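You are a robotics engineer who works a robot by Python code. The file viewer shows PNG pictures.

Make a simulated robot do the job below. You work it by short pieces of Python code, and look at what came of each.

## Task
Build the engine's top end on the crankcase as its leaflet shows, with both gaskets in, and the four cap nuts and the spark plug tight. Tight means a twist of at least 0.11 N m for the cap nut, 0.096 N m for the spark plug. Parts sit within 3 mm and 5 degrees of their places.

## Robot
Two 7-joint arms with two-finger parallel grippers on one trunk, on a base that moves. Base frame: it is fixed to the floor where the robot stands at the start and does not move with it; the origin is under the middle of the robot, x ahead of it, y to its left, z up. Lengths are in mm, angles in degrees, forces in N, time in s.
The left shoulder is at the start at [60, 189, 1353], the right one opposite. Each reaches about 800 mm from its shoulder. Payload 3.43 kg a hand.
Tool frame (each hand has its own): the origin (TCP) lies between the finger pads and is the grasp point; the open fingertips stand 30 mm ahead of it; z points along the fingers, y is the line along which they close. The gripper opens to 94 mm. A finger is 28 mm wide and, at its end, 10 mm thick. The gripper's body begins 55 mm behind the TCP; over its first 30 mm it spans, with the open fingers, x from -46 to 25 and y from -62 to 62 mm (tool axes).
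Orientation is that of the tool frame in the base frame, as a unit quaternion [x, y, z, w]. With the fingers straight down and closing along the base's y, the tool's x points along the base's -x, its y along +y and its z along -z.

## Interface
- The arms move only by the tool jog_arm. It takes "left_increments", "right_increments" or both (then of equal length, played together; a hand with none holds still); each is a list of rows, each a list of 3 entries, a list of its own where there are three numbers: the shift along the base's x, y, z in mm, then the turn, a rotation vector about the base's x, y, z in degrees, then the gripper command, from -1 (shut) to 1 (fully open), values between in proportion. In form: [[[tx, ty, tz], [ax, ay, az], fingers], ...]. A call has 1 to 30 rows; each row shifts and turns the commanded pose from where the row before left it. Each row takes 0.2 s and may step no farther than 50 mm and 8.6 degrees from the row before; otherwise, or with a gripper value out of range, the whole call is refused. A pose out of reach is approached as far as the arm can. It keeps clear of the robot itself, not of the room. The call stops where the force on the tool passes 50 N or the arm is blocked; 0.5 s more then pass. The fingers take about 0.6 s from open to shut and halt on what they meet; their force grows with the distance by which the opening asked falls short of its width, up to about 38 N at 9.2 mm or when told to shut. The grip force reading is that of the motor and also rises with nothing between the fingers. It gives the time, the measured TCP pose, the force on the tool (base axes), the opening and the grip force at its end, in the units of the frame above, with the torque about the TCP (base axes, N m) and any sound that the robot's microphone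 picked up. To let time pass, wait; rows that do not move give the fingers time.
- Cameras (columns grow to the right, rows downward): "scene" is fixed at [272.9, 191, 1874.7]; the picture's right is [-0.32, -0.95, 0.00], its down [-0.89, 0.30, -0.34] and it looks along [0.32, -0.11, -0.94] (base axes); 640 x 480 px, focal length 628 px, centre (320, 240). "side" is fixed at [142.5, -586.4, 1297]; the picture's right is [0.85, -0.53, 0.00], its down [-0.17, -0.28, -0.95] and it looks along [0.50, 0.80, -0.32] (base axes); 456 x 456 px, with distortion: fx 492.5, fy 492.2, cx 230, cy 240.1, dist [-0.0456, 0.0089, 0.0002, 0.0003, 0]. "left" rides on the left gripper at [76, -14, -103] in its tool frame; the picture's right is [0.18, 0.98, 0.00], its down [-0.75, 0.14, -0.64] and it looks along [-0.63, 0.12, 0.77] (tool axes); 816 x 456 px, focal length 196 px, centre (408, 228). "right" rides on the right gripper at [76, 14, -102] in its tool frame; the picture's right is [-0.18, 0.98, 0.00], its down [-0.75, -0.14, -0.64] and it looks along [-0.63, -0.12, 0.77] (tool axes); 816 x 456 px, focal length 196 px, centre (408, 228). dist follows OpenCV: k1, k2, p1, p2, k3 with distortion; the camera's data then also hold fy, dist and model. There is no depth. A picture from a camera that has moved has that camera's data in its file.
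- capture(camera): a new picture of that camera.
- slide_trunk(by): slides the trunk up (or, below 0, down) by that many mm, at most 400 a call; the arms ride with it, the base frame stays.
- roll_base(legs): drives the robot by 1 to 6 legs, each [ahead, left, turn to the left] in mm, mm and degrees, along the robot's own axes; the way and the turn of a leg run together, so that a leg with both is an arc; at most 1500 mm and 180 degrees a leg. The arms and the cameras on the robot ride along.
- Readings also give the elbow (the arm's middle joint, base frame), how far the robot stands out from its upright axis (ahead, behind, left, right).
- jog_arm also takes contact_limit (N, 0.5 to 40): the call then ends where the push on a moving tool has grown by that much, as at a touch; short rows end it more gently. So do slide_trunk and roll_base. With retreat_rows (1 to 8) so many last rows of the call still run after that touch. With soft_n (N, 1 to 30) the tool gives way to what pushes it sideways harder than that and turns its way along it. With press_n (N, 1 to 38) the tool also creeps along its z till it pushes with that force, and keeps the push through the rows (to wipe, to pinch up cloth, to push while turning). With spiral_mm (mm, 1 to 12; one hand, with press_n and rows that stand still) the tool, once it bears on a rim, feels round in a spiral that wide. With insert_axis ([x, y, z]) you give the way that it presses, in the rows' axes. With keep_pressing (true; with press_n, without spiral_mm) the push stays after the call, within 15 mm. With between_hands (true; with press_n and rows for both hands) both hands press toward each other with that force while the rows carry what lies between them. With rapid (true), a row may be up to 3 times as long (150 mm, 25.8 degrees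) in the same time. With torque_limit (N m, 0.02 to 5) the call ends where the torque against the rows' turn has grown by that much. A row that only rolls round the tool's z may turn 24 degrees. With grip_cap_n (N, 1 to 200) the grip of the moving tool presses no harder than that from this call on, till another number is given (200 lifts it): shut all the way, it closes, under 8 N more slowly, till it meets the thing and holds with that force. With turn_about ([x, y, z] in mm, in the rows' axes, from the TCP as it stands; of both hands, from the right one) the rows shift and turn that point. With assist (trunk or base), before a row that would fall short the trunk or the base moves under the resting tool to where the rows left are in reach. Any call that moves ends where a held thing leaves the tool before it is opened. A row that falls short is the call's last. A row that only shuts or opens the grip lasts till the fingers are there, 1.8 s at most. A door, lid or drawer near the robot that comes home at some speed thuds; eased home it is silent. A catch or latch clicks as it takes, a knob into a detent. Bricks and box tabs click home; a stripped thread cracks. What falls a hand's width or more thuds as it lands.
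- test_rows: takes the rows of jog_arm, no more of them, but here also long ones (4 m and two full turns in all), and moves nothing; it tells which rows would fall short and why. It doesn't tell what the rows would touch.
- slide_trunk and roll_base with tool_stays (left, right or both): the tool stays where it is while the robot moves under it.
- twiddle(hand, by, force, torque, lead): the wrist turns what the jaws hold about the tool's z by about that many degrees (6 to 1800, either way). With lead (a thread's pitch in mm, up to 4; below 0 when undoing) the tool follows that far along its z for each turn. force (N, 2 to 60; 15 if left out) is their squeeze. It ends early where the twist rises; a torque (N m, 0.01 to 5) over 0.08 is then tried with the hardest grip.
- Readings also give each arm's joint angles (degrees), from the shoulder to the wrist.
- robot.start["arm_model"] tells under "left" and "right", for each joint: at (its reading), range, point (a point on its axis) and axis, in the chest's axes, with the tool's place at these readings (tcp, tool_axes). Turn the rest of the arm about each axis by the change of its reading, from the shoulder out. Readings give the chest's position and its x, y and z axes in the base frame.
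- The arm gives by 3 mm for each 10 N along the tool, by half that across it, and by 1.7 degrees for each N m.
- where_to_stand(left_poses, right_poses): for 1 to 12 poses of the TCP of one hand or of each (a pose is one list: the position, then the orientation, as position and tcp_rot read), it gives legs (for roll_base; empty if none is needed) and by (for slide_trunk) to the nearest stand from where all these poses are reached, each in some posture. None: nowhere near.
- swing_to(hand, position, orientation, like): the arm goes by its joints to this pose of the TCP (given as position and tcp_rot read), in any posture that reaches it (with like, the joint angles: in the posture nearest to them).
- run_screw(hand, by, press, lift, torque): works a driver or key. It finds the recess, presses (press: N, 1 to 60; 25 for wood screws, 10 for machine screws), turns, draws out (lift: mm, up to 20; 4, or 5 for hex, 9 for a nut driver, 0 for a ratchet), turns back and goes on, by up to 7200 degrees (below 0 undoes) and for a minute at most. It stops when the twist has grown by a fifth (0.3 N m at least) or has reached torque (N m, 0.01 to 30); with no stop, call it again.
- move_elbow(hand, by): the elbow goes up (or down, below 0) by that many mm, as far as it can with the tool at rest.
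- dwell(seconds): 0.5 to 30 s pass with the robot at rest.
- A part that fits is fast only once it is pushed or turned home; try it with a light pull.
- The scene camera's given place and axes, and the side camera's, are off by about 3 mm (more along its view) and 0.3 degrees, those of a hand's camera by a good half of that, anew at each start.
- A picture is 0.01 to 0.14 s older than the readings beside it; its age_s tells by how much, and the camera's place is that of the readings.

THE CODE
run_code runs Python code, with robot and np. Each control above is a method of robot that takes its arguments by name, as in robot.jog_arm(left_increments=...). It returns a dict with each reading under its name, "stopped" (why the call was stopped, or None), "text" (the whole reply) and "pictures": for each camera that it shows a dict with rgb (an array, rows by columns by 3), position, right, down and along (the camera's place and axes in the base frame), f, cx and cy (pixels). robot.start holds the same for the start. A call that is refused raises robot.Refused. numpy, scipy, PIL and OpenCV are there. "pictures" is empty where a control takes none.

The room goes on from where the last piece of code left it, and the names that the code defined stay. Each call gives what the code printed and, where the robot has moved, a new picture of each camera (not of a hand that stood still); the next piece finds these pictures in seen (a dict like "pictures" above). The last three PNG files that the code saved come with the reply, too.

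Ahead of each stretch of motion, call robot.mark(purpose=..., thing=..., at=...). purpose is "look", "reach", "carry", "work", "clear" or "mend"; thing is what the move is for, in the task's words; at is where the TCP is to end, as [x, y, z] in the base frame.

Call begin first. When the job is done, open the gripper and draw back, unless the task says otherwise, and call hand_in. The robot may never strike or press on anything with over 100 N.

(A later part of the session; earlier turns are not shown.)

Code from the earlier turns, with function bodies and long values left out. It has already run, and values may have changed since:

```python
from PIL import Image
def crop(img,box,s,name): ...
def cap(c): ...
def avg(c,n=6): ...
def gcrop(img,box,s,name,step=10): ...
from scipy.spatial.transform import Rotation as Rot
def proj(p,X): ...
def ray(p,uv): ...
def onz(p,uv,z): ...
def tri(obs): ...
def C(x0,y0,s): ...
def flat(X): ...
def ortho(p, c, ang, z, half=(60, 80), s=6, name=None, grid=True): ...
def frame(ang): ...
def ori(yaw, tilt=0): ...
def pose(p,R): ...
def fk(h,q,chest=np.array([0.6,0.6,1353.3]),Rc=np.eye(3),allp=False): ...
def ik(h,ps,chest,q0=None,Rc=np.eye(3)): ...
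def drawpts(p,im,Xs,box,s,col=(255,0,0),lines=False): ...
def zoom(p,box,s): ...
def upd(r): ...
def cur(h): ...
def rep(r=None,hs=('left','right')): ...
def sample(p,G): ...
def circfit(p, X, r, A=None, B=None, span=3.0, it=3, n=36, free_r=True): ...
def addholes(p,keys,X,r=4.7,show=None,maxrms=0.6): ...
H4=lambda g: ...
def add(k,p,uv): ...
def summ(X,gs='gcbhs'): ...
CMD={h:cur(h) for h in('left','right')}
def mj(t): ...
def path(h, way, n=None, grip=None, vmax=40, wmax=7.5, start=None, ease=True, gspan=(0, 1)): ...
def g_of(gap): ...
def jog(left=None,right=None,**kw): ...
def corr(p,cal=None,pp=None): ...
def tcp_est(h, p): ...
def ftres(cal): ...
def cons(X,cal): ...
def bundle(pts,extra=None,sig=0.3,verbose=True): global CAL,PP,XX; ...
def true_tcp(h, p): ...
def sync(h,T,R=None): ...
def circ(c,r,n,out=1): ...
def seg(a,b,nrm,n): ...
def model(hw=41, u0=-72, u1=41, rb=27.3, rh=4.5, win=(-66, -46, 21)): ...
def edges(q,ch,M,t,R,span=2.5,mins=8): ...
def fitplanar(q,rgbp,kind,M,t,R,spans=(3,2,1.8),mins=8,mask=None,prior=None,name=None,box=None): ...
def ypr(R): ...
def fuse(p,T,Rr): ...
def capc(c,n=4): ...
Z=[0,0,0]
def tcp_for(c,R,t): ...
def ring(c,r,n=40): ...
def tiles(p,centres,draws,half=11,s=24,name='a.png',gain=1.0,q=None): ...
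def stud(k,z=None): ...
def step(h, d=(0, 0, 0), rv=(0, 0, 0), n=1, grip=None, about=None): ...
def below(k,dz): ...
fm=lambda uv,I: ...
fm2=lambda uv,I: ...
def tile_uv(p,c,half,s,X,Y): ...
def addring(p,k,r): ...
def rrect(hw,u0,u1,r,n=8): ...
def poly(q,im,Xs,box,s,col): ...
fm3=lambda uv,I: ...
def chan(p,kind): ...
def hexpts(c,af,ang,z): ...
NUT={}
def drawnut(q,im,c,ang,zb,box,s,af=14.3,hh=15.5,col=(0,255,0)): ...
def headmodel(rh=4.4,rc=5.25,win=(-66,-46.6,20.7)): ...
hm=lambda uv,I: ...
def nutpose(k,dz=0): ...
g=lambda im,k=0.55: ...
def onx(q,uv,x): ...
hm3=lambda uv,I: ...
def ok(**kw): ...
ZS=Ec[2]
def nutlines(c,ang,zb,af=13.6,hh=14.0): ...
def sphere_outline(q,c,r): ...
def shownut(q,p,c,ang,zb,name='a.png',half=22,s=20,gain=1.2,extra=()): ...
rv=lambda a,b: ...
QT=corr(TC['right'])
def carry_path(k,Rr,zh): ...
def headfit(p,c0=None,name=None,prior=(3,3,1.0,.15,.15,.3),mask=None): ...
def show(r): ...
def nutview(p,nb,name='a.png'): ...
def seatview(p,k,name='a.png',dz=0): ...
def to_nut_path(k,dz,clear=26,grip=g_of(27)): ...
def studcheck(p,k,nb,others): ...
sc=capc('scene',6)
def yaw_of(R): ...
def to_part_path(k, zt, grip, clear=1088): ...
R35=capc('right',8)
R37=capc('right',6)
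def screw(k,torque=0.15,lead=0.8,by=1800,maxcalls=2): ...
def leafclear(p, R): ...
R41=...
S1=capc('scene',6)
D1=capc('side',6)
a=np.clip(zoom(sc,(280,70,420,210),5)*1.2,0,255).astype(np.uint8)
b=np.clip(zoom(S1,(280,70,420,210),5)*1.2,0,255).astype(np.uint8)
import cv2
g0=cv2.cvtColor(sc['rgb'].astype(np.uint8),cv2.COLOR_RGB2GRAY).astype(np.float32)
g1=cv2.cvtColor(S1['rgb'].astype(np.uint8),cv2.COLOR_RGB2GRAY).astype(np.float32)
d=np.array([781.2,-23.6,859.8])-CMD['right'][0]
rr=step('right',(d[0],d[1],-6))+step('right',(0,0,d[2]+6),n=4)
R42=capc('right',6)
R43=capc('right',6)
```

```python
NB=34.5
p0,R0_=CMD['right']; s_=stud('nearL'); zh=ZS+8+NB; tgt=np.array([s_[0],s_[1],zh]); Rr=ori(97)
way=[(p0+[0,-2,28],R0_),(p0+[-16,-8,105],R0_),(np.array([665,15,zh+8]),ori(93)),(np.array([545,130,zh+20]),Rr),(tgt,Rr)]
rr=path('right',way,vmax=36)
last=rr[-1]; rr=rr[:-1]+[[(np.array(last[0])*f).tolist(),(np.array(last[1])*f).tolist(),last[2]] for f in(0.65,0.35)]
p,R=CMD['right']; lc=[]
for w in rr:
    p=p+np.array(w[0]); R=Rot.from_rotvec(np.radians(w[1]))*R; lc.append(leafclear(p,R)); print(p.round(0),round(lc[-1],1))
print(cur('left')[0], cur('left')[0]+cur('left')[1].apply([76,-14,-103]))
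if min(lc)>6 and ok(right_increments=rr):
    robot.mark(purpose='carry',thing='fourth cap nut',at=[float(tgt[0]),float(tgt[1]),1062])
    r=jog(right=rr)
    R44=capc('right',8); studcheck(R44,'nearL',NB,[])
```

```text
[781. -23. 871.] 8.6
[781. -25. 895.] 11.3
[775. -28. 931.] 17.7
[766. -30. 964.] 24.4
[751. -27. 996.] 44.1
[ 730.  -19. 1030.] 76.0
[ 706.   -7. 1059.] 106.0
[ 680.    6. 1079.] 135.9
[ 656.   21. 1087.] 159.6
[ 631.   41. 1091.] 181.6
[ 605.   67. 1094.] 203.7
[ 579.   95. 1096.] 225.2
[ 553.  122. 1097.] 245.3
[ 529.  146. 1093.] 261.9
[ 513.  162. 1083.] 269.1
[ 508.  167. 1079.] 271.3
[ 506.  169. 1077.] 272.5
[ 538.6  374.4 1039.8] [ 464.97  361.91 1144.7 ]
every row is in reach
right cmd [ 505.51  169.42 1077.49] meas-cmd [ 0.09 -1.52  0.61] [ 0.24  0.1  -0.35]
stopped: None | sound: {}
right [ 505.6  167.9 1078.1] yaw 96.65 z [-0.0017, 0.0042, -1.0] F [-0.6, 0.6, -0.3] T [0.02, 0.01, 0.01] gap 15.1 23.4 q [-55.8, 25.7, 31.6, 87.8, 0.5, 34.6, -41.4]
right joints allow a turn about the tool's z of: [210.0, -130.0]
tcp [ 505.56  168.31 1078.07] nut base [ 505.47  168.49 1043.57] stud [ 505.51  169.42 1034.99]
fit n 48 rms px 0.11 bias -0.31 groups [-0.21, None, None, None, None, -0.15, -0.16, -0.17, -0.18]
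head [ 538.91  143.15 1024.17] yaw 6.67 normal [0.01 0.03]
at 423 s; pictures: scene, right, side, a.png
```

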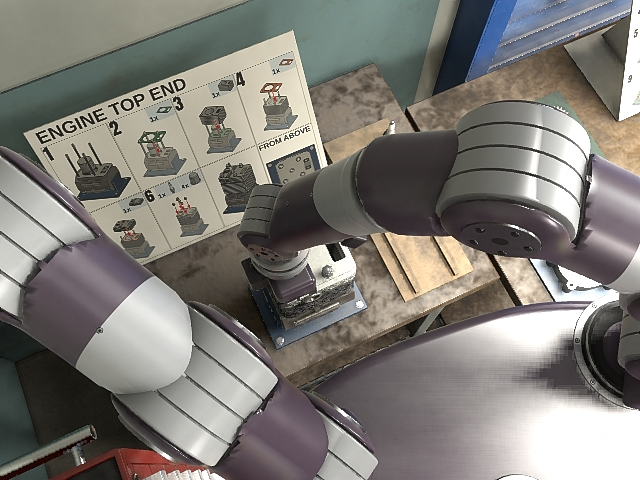

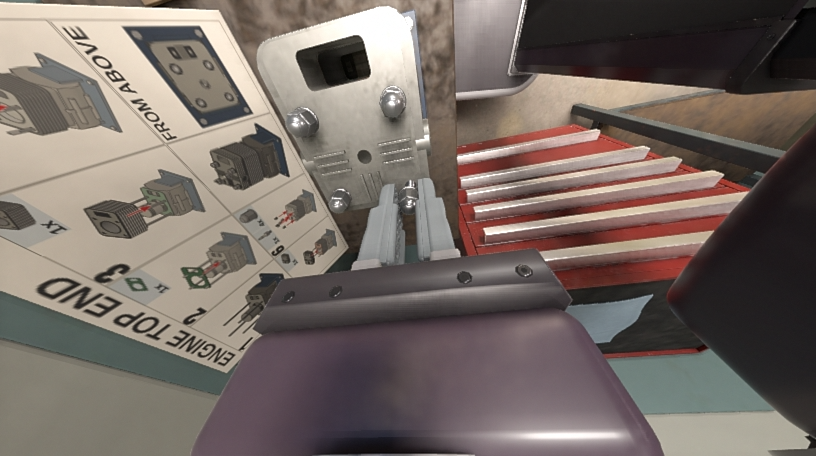

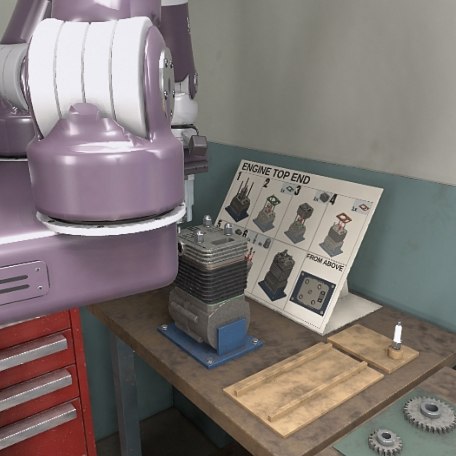

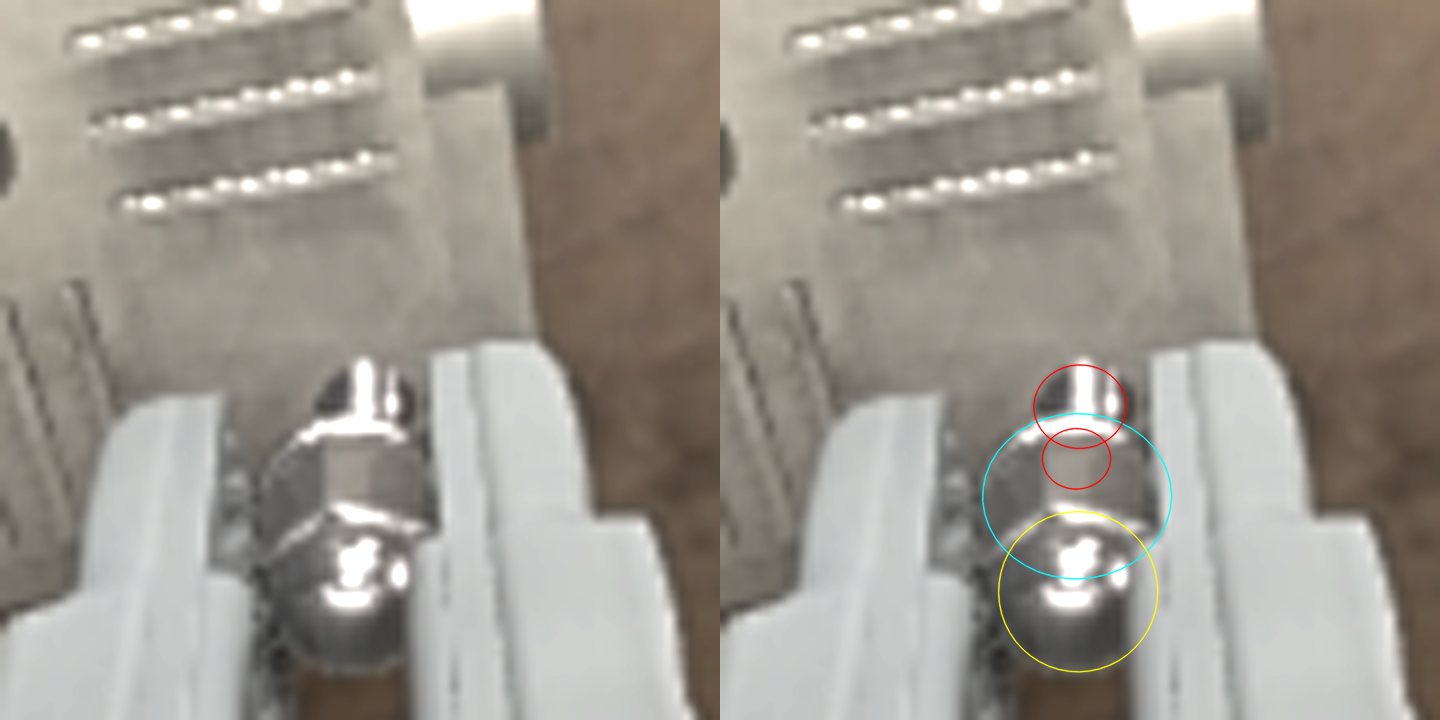

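```python
rr=step('right',(-0.5,0.4,-3))+step('right',(0,0,-14.5),n=9)
r=jog(right=rr,contact_limit=4)
R45=capc('right',6); Tt,Rt=true_tcp('right',R45); t,R=headfit(R45,prior=(3,3,3,.15,.15,.3)); print(Tt,Tt-t)
nutview(R45,NB)
```

```text
right cmd [ 505.4  169.7 1062.7] meas-cmd [0. 0. 0.] [0. 0. 0.]
stopped: stopped in row 10 (right hand): the force on the tool changed by as much as was asked; the commanded pose now lies on the row's line, as far along as the tool got | sound: {}
right [ 505.4  169.7 1062.7] yaw 96.90 z [-0.0032, 0.0055, -1.0] F [-2.3, 1.5, -1.6] T [0.03, 0.04, 0.02] gap 15.0 24.0 q [-55.9, 27.5, 32.4, 87.1, 0.7, 32.6, -41.5]
right joints allow a turn about the tool's z of: [210.0, -130.0]
stopped in row 10 (right hand): the force on the tool changed by as much as was asked; the commanded pose now lies on the row's line, as far along as the tool got
fit n 48 rms px 0.12 bias -0.37 groups [-0.23, None, None, None, None, -0.14, -0.22, -0.22, -0.19]
[ 505.25  169.32 1062.47] [-34.24  26.65  38.71]
at 426 s; pictures: scene, right, side, a.png
```

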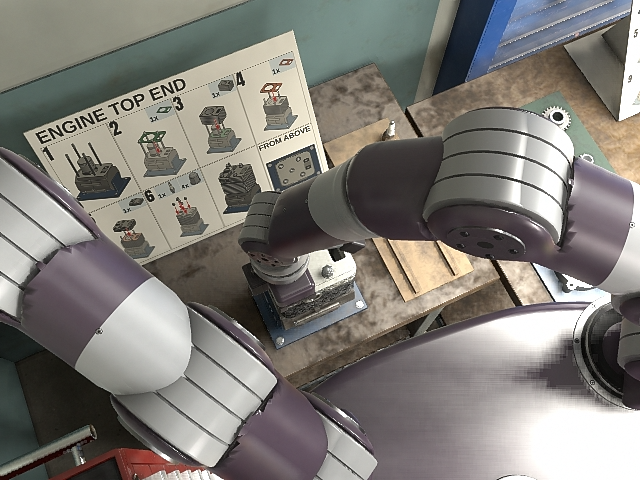

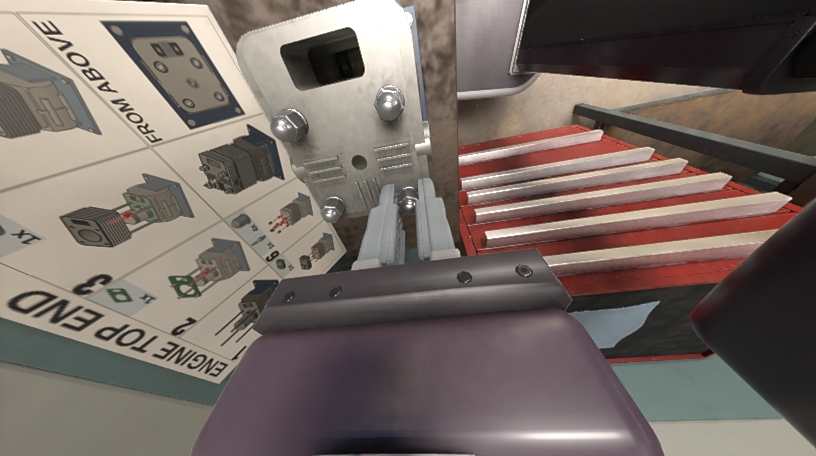

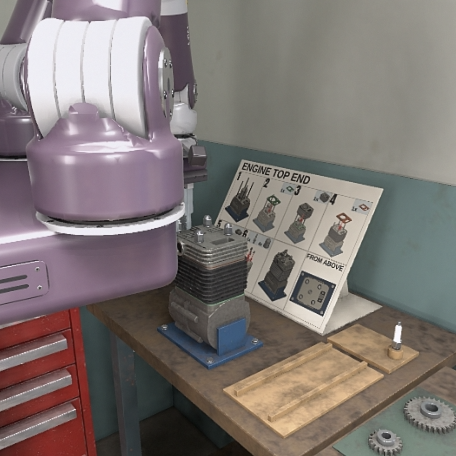

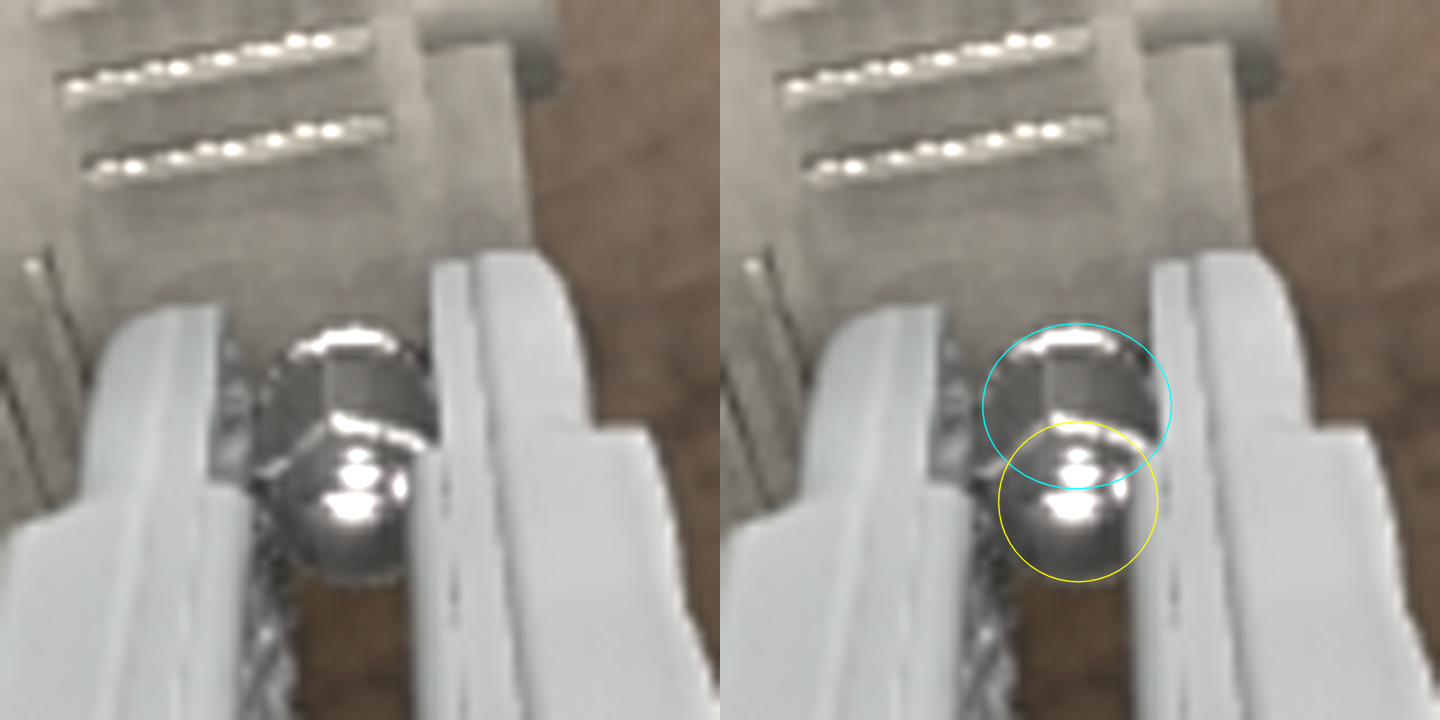

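```python
robot.mark(purpose='work',thing='fourth cap nut',at=[505.3,169.6,1059])
r=screw('nearL')
R46=capc('right',6); print(true_tcp('right',R46)[0]); seatview(R46,'nearL')
```

```text
time_s: 489.9
right_position: [505.5, 169.6, 1059.6]
right_tcp_rot: [0.73, 0.683, 0.001, -0.001]
right_wrist_force: [0.4, 0.7, -0.6]
right_mean force: [0.28, 0.22, 0.16]
right_ft_torque: [-0.02, -0.03, 0.0]
right_finger_gap: 25.3
right_finger_force: 0.1
right_joint angles: [-56.0, 28.0, 32.1, 87.5, 0.2, 32.1, 149.6]
chest position: [219.5, 22.0, 1285.8]
fingers rolled: 1270.0
strokes: 8
time_s: 520.7
right_position: [505.3, 170.0, 1059.2]
right_tcp_rot: [-0.325, 0.946, -0.001, -0.001]
right_wrist_force: [-0.7, 0.2, -0.4]
right_mean force: [0.26, 0.31, 0.05]
right_ft_torque: [0.02, -0.01, -0.02]
right_finger_gap: 23.1
right_finger_force: 0.1
right_joint angles: [-56.1, 28.2, 32.0, 87.3, -0.1, 32.4, 18.4]
chest position: [219.6, 22.0, 1285.8]
fingers rolled: 224.0
strokes: 4
stopped: the twist at the wrist rose to the torque asked for
total 1494.0 | the twist at the wrist rose to the torque asked for
[ 505.58  169.49 1060.08]
fit n 35 rms px 0.11 bias -0.17 groups [-0.14, None, None, None, None, -0.12, -0.14, -0.17, -0.11]
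at 521 s; pictures: scene, right, side, a.png
```

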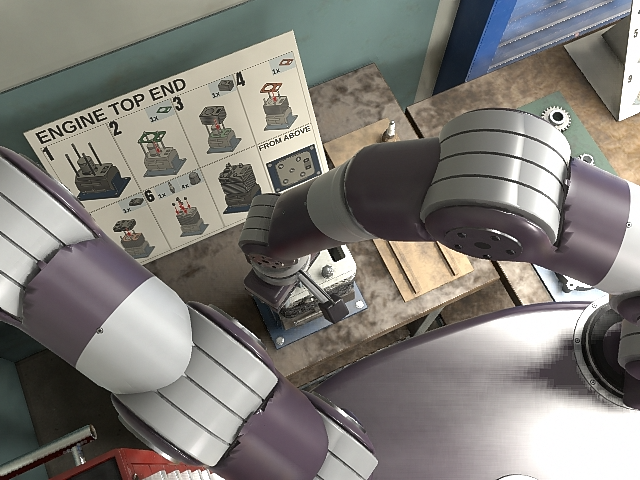

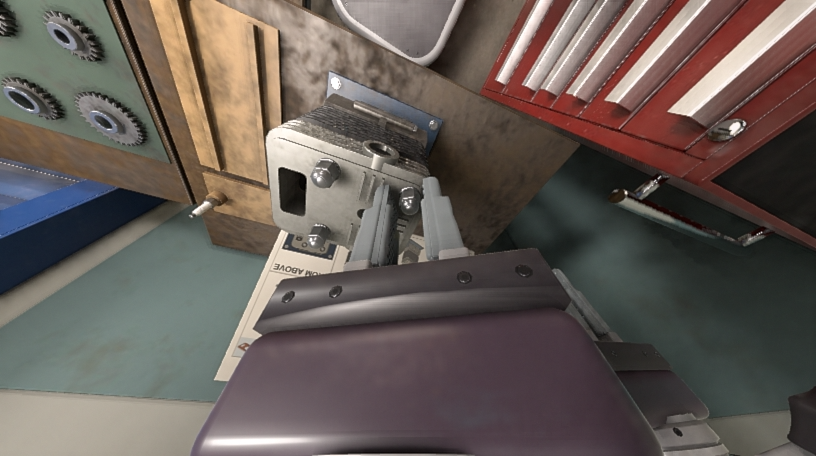

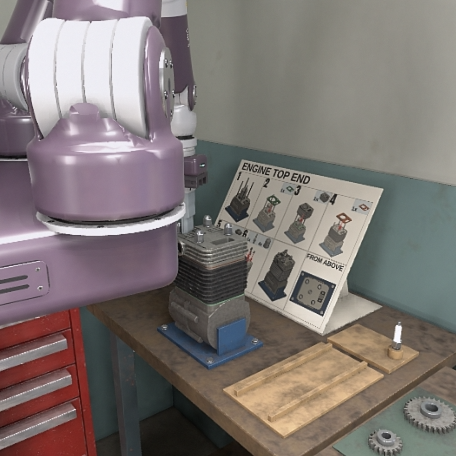

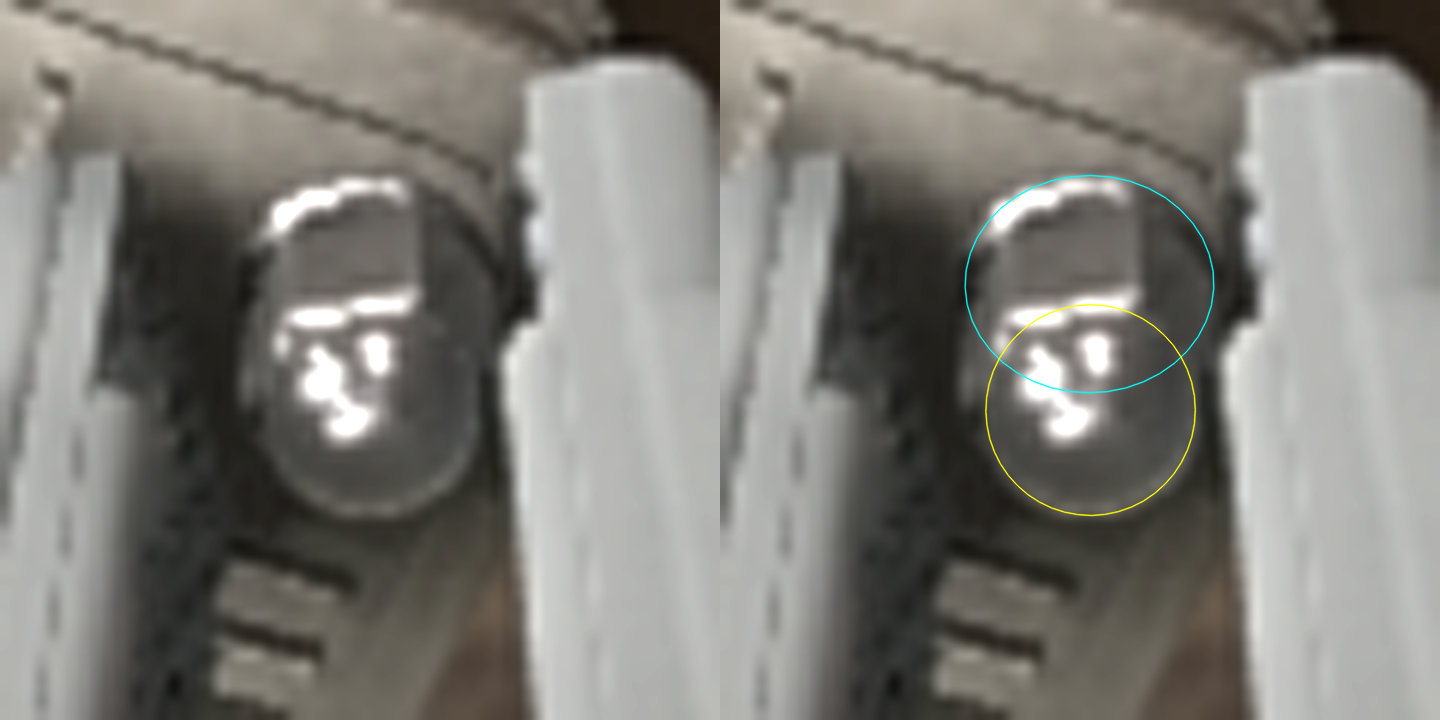

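```python
print(NUT['pl'])
def plugview(p,c,ang,zh0,zh1,af,half=42,s=8,gain=0.9,zc=858,draw=True,ztop=892):
    q=corr(p); u=proj(q,[c[0],c[1],zc])[0]; box=(int(u[0])-half,int(u[1])-half,int(u[0])+half,int(u[1])+half)
    box=tuple(max(0,b) if i<2 else b for i,b in enumerate(box)); box=(box[0],box[1],box[0]+2*half,box[1]+2*half)
    im=np.clip(zoom(p,box,s)*gain,0,255).astype(np.uint8)
    if draw:
        def hx(z): 
            a=np.radians(ang+30+60*np.arange(7)); return np.c_[c[0]+af/np.sqrt(3)*np.cos(a),c[1]+af/np.sqrt(3)*np.sin(a),np.full(7,z)]
        poly(q,im,ring([c[0],c[1],840],12.5),box,s,(0,255,255)); poly(q,im,hx(zh0),box,s,(0,160,0)); poly(q,im,hx(zh1),box,s,(0,255,0))
        poly(q,im,ring([c[0],c[1],884],5.5),box,s,(255,0,0)); poly(q,im,ring([c[0],c[1],ztop],3),box,s,(255,255,0))
    return im
ps=(R35,R37,R41,R43)
Image.fromarray(np.vstack([np.hstack([plugview(p,(780.3,-104.3),11,842,855,15.5,s=5,draw=d) for p in ps]) for d in (False,True)])).save('a.png')
Image.fromarray(np.hstack([plugview(p,(780.3,-104.3),11,842,855,15.5,s=9,draw=False) for p in (R37,R42)])).save('b.png')
D2=capc('side',12); gcrop(D2['rgb'],(378,312,418,366),18,'c.png')
```

```text
[ 780.34 -104.28   41.09   14.89  854.02]
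at 521 s; pictures: a.png, b.png, c.png
```

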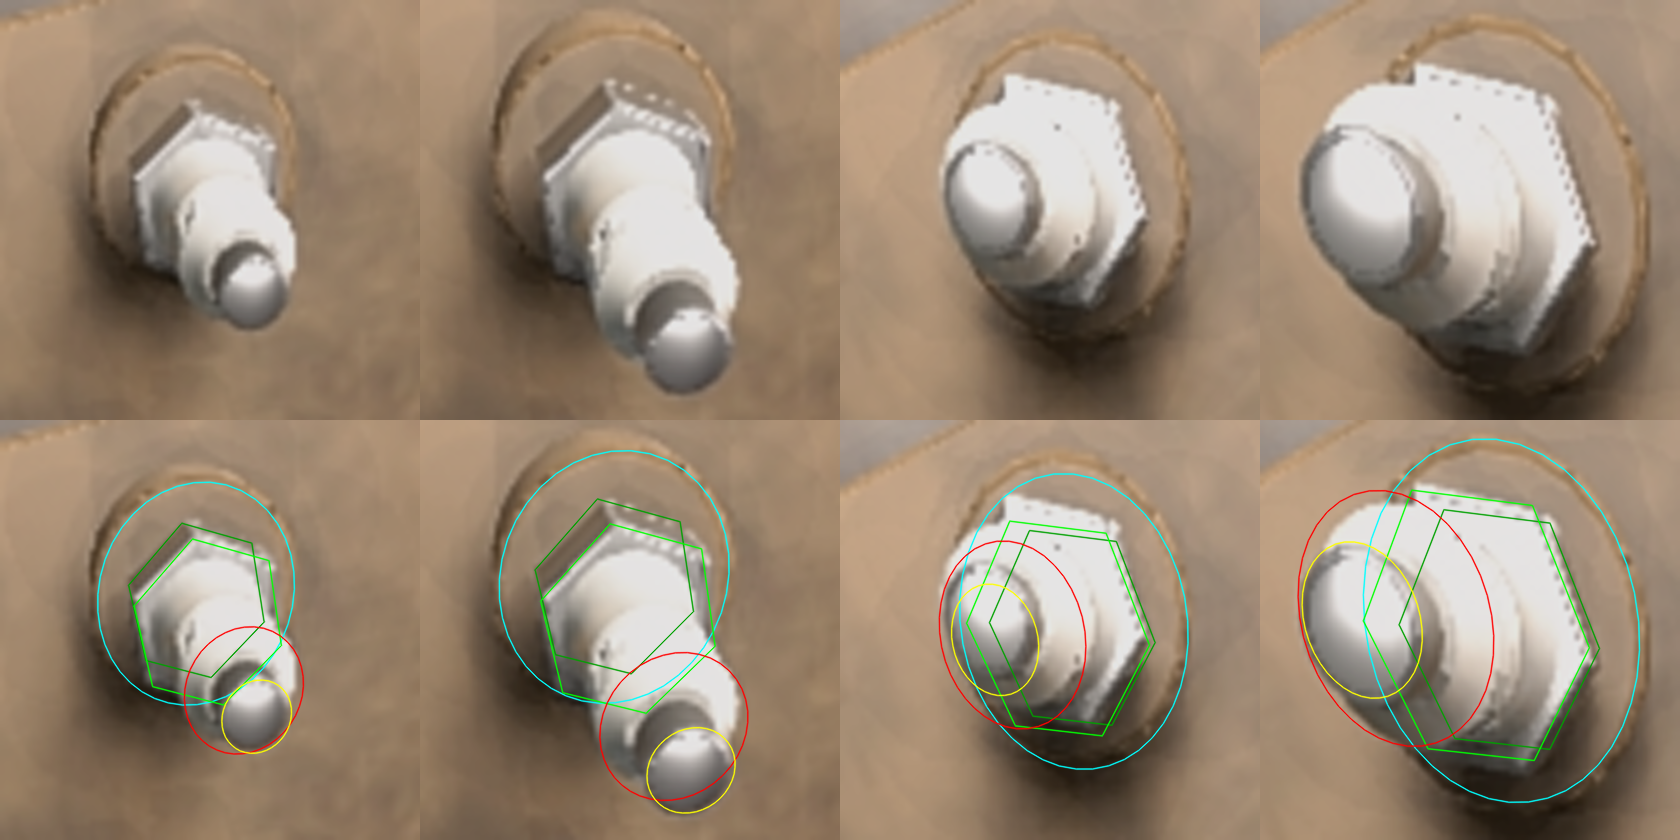

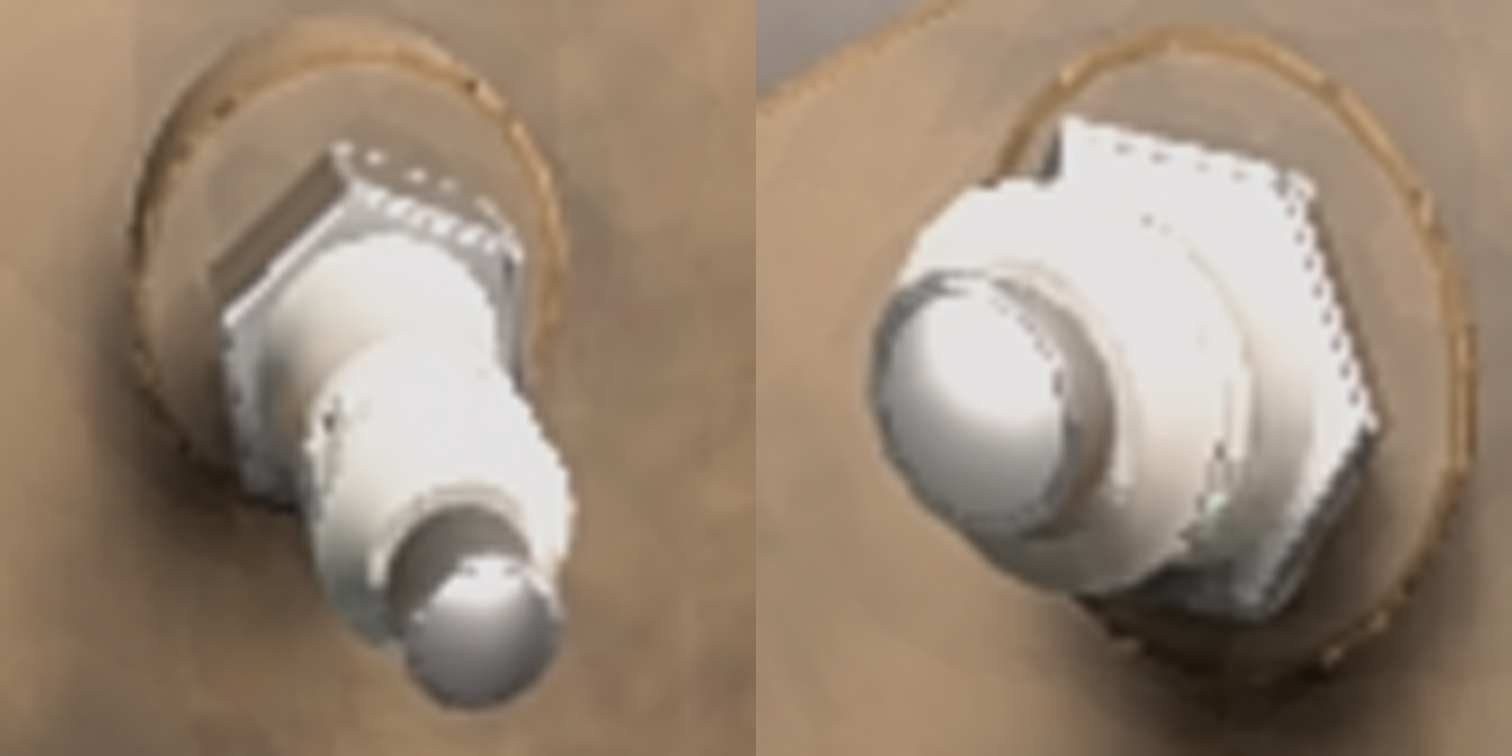

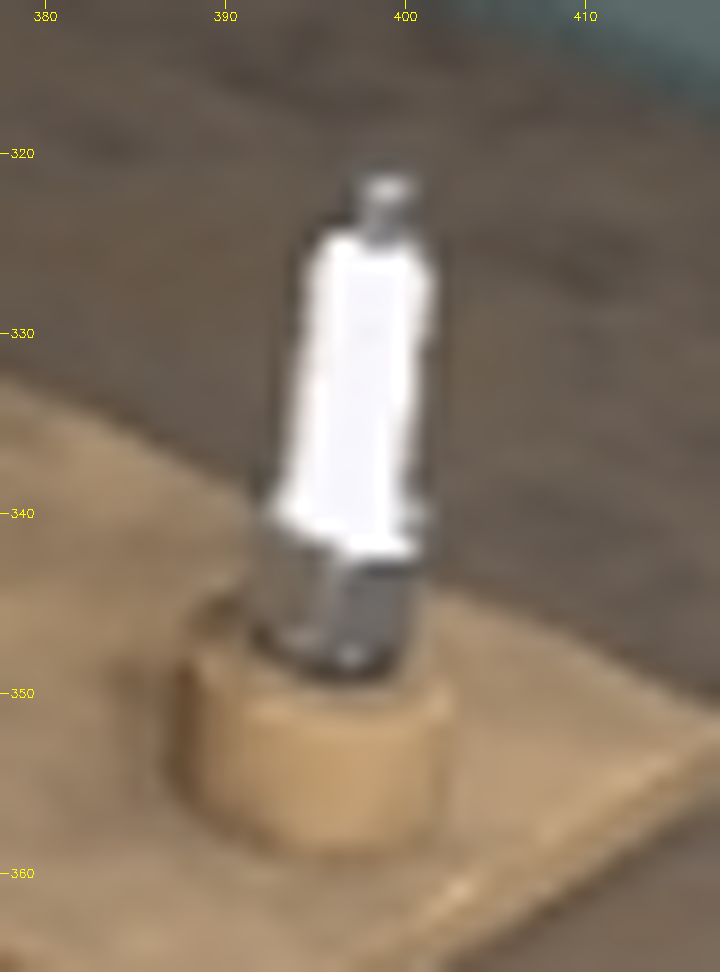

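```python
p0,R0_=CMD['right']; y0=yaw_of(R0_); y1=97.5; Rn=ori(y1); PL=np.array([780.4,-104.5])
pn=np.array([PL[0],PL[1],894.])
way=[(np.array([p0[0],p0[1],1089]),ori(y0+4)),(np.array([560,115,1094]),ori(y0+0.3*(y1-y0))),(np.array([680,-15,1065]),ori(y1-10)),(np.array([770,-98,975]),Rn),(np.array([PL[0],PL[1],925]),Rn),(pn,Rn)]
rr=path('right',way,vmax=34,grip=g_of(32),gspan=(0.25,0.6))
last=rr[-1]; rr=rr[:-1]+[[(np.array(last[0])*f).tolist(),(np.array(last[1])*f).tolist(),last[2]] for f in(0.65,0.35)]
p,R=CMD['right']
for w in rr:
    p=p+np.array(w[0]); R=Rot.from_rotvec(np.radians(w[1]))*R; print(p.round(0),round(yaw_of(R)),round(leafclear(p,R)))
if ok(right_increments=rr+step('right',(0,0,-20))):
    robot.mark(purpose='reach',thing='spark plug',at=[780.4,-104.5,875])
    r=jog(right=rr)
    R47=capc('right',8); print(true_tcp('right',R47)[0])
    Image.fromarray(np.hstack([plugview(R47,PL,7.5,843,855,16,s=9,draw=d,zc=865) for d in (False,True)])).save('a.png')
```

```text
[ 505.  170. 1073.] 39 270
[ 505.  170. 1089.] 42 277
[ 520.  156. 1092.] 48 266
[ 547.  128. 1094.] 53 244
[ 570.  104. 1094.] 58 226
[ 591.   81. 1092.] 64 209
[ 612.   58. 1088.] 69 192
[ 633.   35. 1082.] 75 173
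[ 653.   13. 1075.] 80 155
[ 673.   -8. 1068.] 86 137
[ 693.  -28. 1059.] 89 123
[ 714.  -48. 1045.] 91 105
[ 735.  -68. 1026.] 93 91
[ 753.  -84. 1005.] 95 84
[767. -96. 982.] 97 82
[ 776. -102.  956.] 98 83
[ 780. -104.  925.] 98 85
[ 780. -104.  904.] 98 85
[ 780. -104.  898.] 98 85
[ 780. -104.  894.] 98 85
every row is in reach
right cmd [ 780.4 -104.5  894. ] meas-cmd [-0.5 -1.4 -1.9] [0.16 0.01 0.2 ]
stopped: None | sound: {}
right [ 779.9 -105.9  892.1] yaw 97.70 z [-0.0002, 0.0028, -1.0] F [-0.4, -0.6, 0.8] T [0.01, 0.01, -0.01] gap 32.2 0.1 q [-7.1, 72.6, 20.3, 48.8, 0.3, 38.0, -90.9]
right joints allow a turn about the tool's z of: [260.0, -80.0]
[ 779.81 -106.04  893.24]
at 525 s; pictures: scene, right, side, a.png
```

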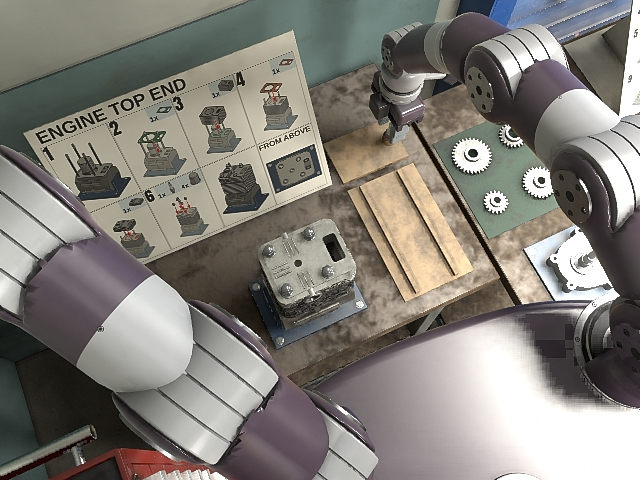

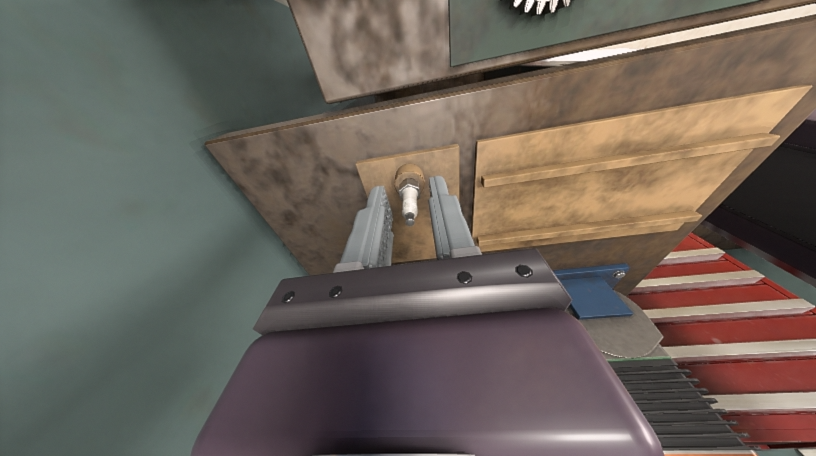

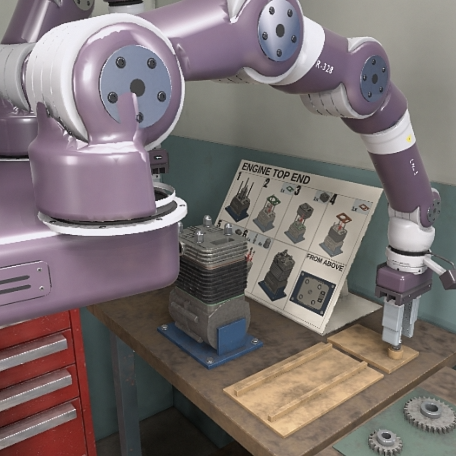

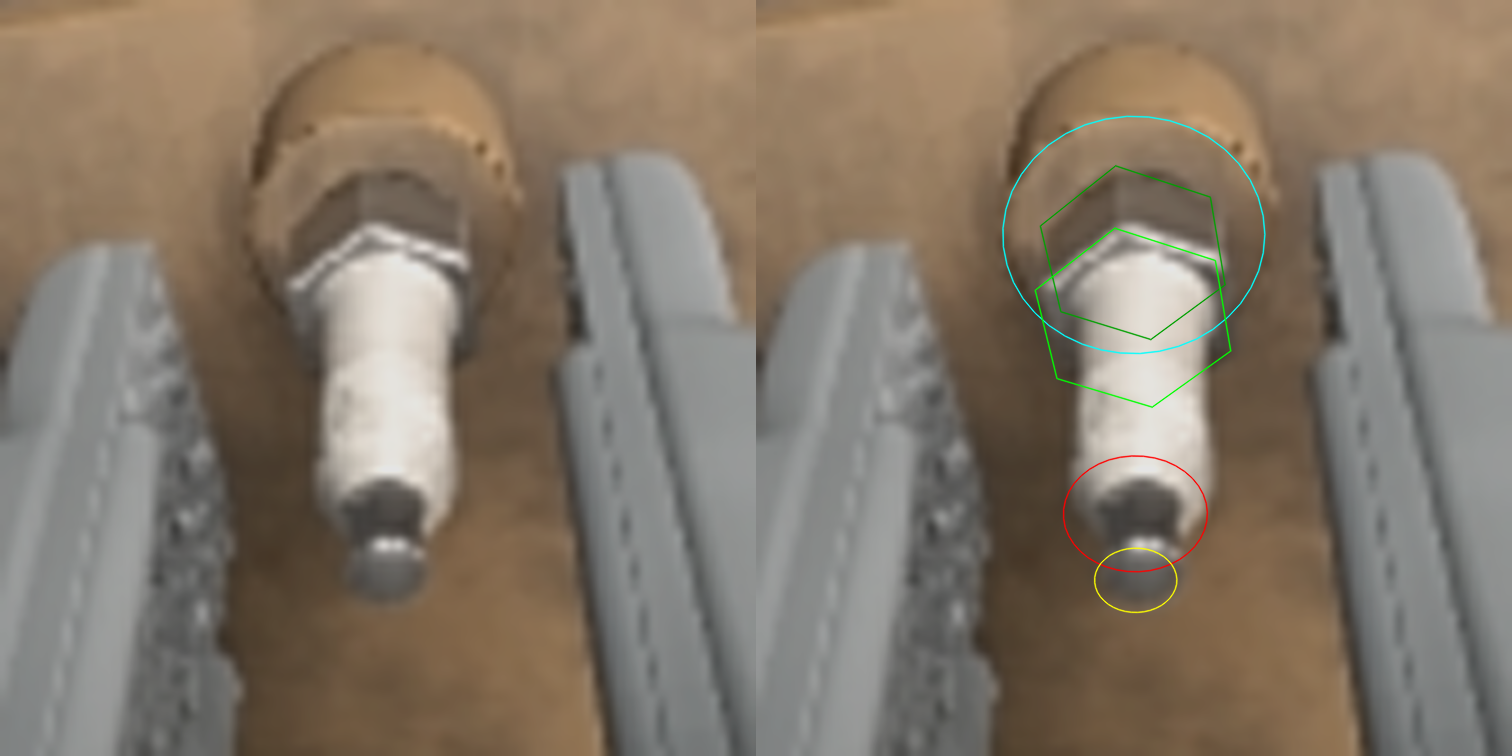

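```python
d=np.array([780.1,-104.0,875.0])-CMD['right'][0]
rr=step('right',(d[0],d[1],-5),grip=g_of(28))+step('right',(0,0,d[2]+5),n=4,grip=g_of(28))
r=jog(right=rr,contact_limit=5)
R48=capc('right',8); print(true_tcp('right',R48)[0])
def plugtool(p,zs,name='a.png',gain=1.0,s=9,box=(370,160,450,250),tip=None):
    # zs: tool z of the level that was the holder's top (the plug's shoulder)
    a=np.clip(zoom(p,box,s)*gain,0,255).astype(np.uint8); b=a.copy()
    def hx(z):
        an=np.radians(60*np.arange(7)); return np.c_[16/np.sqrt(3)*np.cos(an),16/np.sqrt(3)*np.sin(an),np.full(7,z)]
    poly(QT,b,hx(zs-3),box,s,(0,160,0)); poly(QT,b,hx(zs-15),box,s,(0,255,0)); poly(QT,b,ring([0,0,zs-50.5],3),box,s,(255,255,0))
    if tip is None: poly(QT,b,ring([0,0,zs],12.5),box,s,(0,255,255))
    else: poly(QT,b,ring([0,0,zs+tip],5),box,s,(0,255,255))
    Image.fromarray(np.hstack([a,b])).save(name)
plugtool(R48,true_tcp('right',R48)[0][2]-840)
```

```text
right cmd [ 780.1 -104.   875. ] meas-cmd [ 0.8 -1.1 -0.6] [0.08 0.09 0.2 ]
stopped: None | sound: {}
right [ 780.9 -105.1  874.4] yaw 97.70 z [-0.0015, 0.0013, -1.0] F [0.0, 1.0, 0.2] T [0.0, 0.02, 0.02] gap 28.1 0.1 q [-7.1, 76.8, 19.1, 45.8, 0.2, 38.2, -90.8]
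right joints allow a turn about the tool's z of: [260.0, -80.0]
[ 780.66 -105.45  874.62]
at 526 s; pictures: scene, right, side, a.png
```

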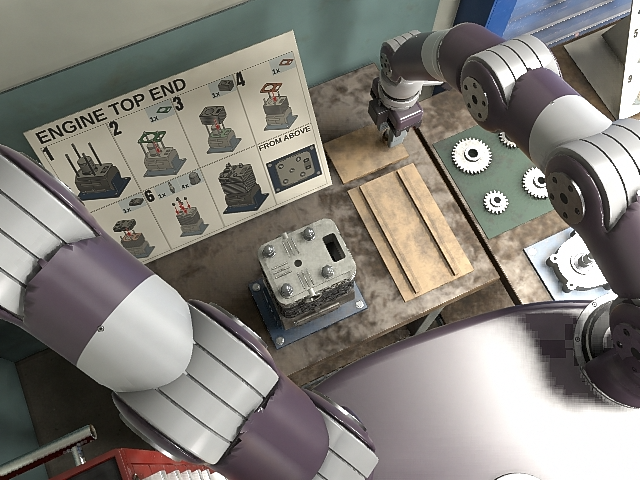

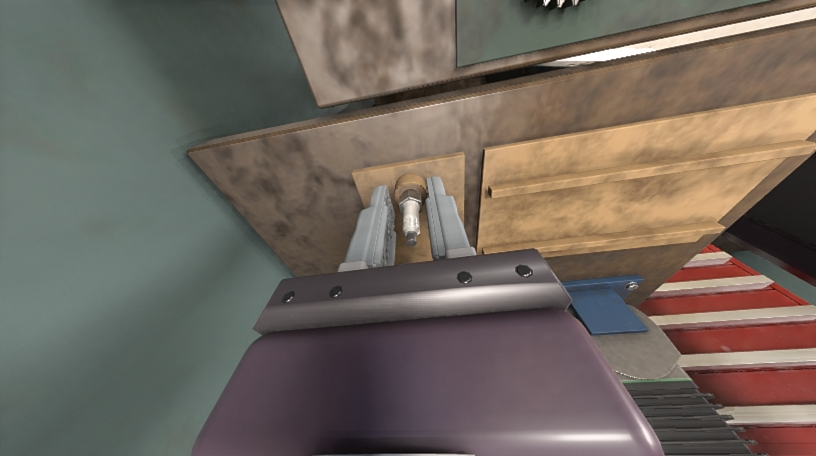

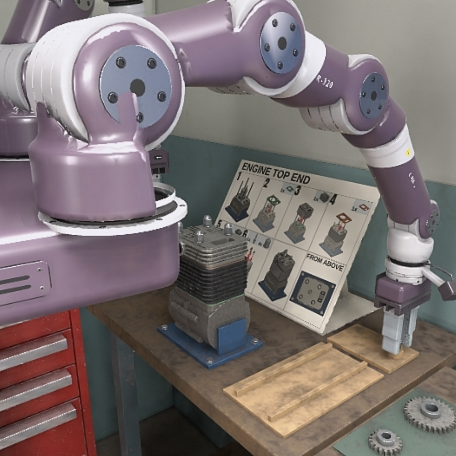

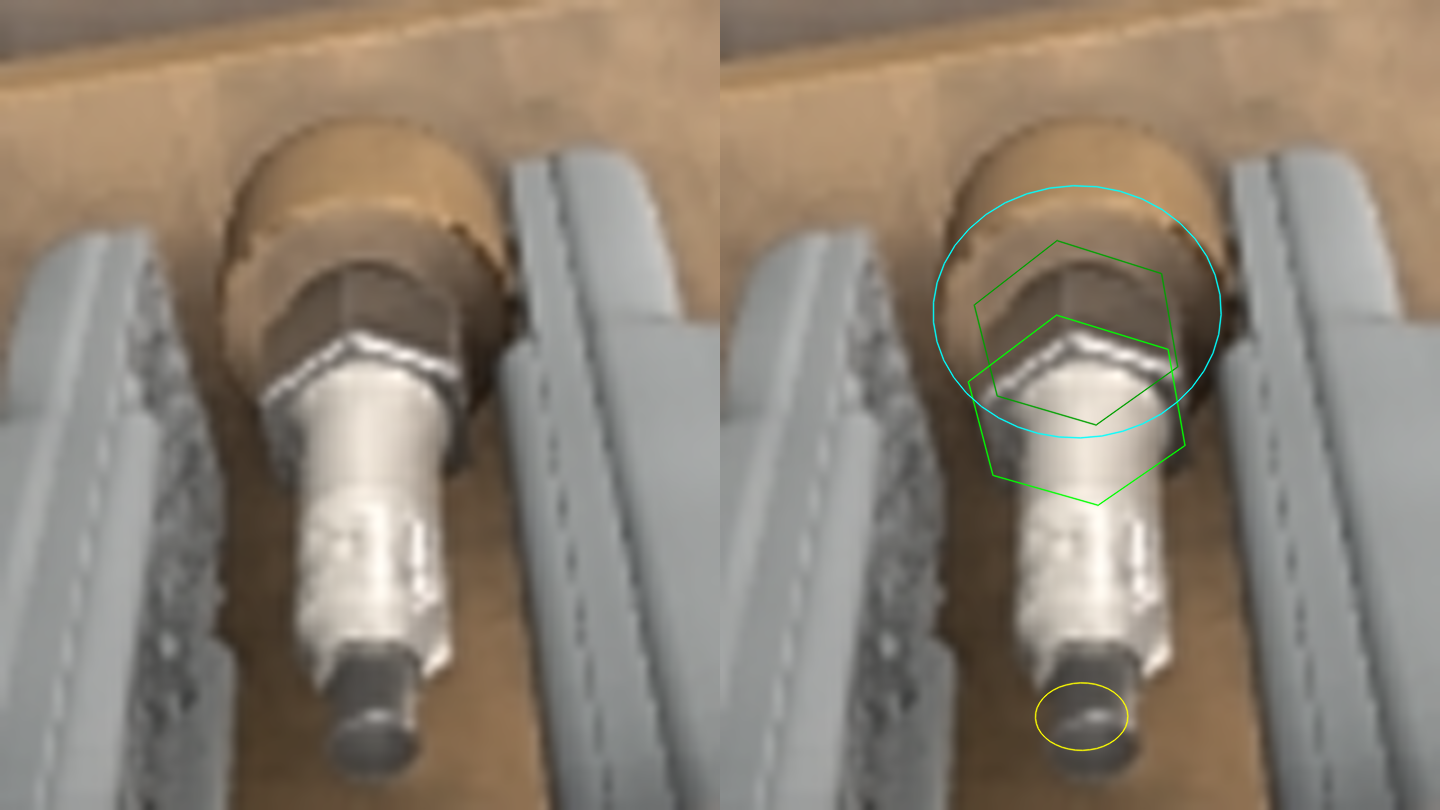

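```python
r=jog(right=step('right',(-0.9,1.5,0),n=1)+[[Z,Z,-1.0]],grip_cap_n=25)
R49=capc('right',8); print(true_tcp('right',R49)[0])
ZP=true_tcp('right',R49)[0][2]-840; print(ZP)
plugtool(R49,ZP)
D3=capc('side',8); gcrop(D3['rgb'],(372,305,424,366),14,'b.png')
```

```text
right cmd [ 779.2 -102.5  875. ] meas-cmd [-0.1 -0.9 -0.8] [0.32 0.02 0.2 ]
stopped: None | sound: {}
right [ 779.1 -103.4  874.2] yaw 97.70 z [-0.0004, 0.0056, -1.0] F [-0.7, -0.5, -0.6] T [0.02, 0.01, 0.01] gap 15.0 24.2 q [-7.2, 76.4, 19.4, 46.2, 0.6, 37.8, -91.0]
right joints allow a turn about the tool's z of: [260.0, -80.0]
[ 779.02 -103.94  874.38]
34.37973497318603
at 527 s; pictures: scene, right, side, a.png, b.png
```

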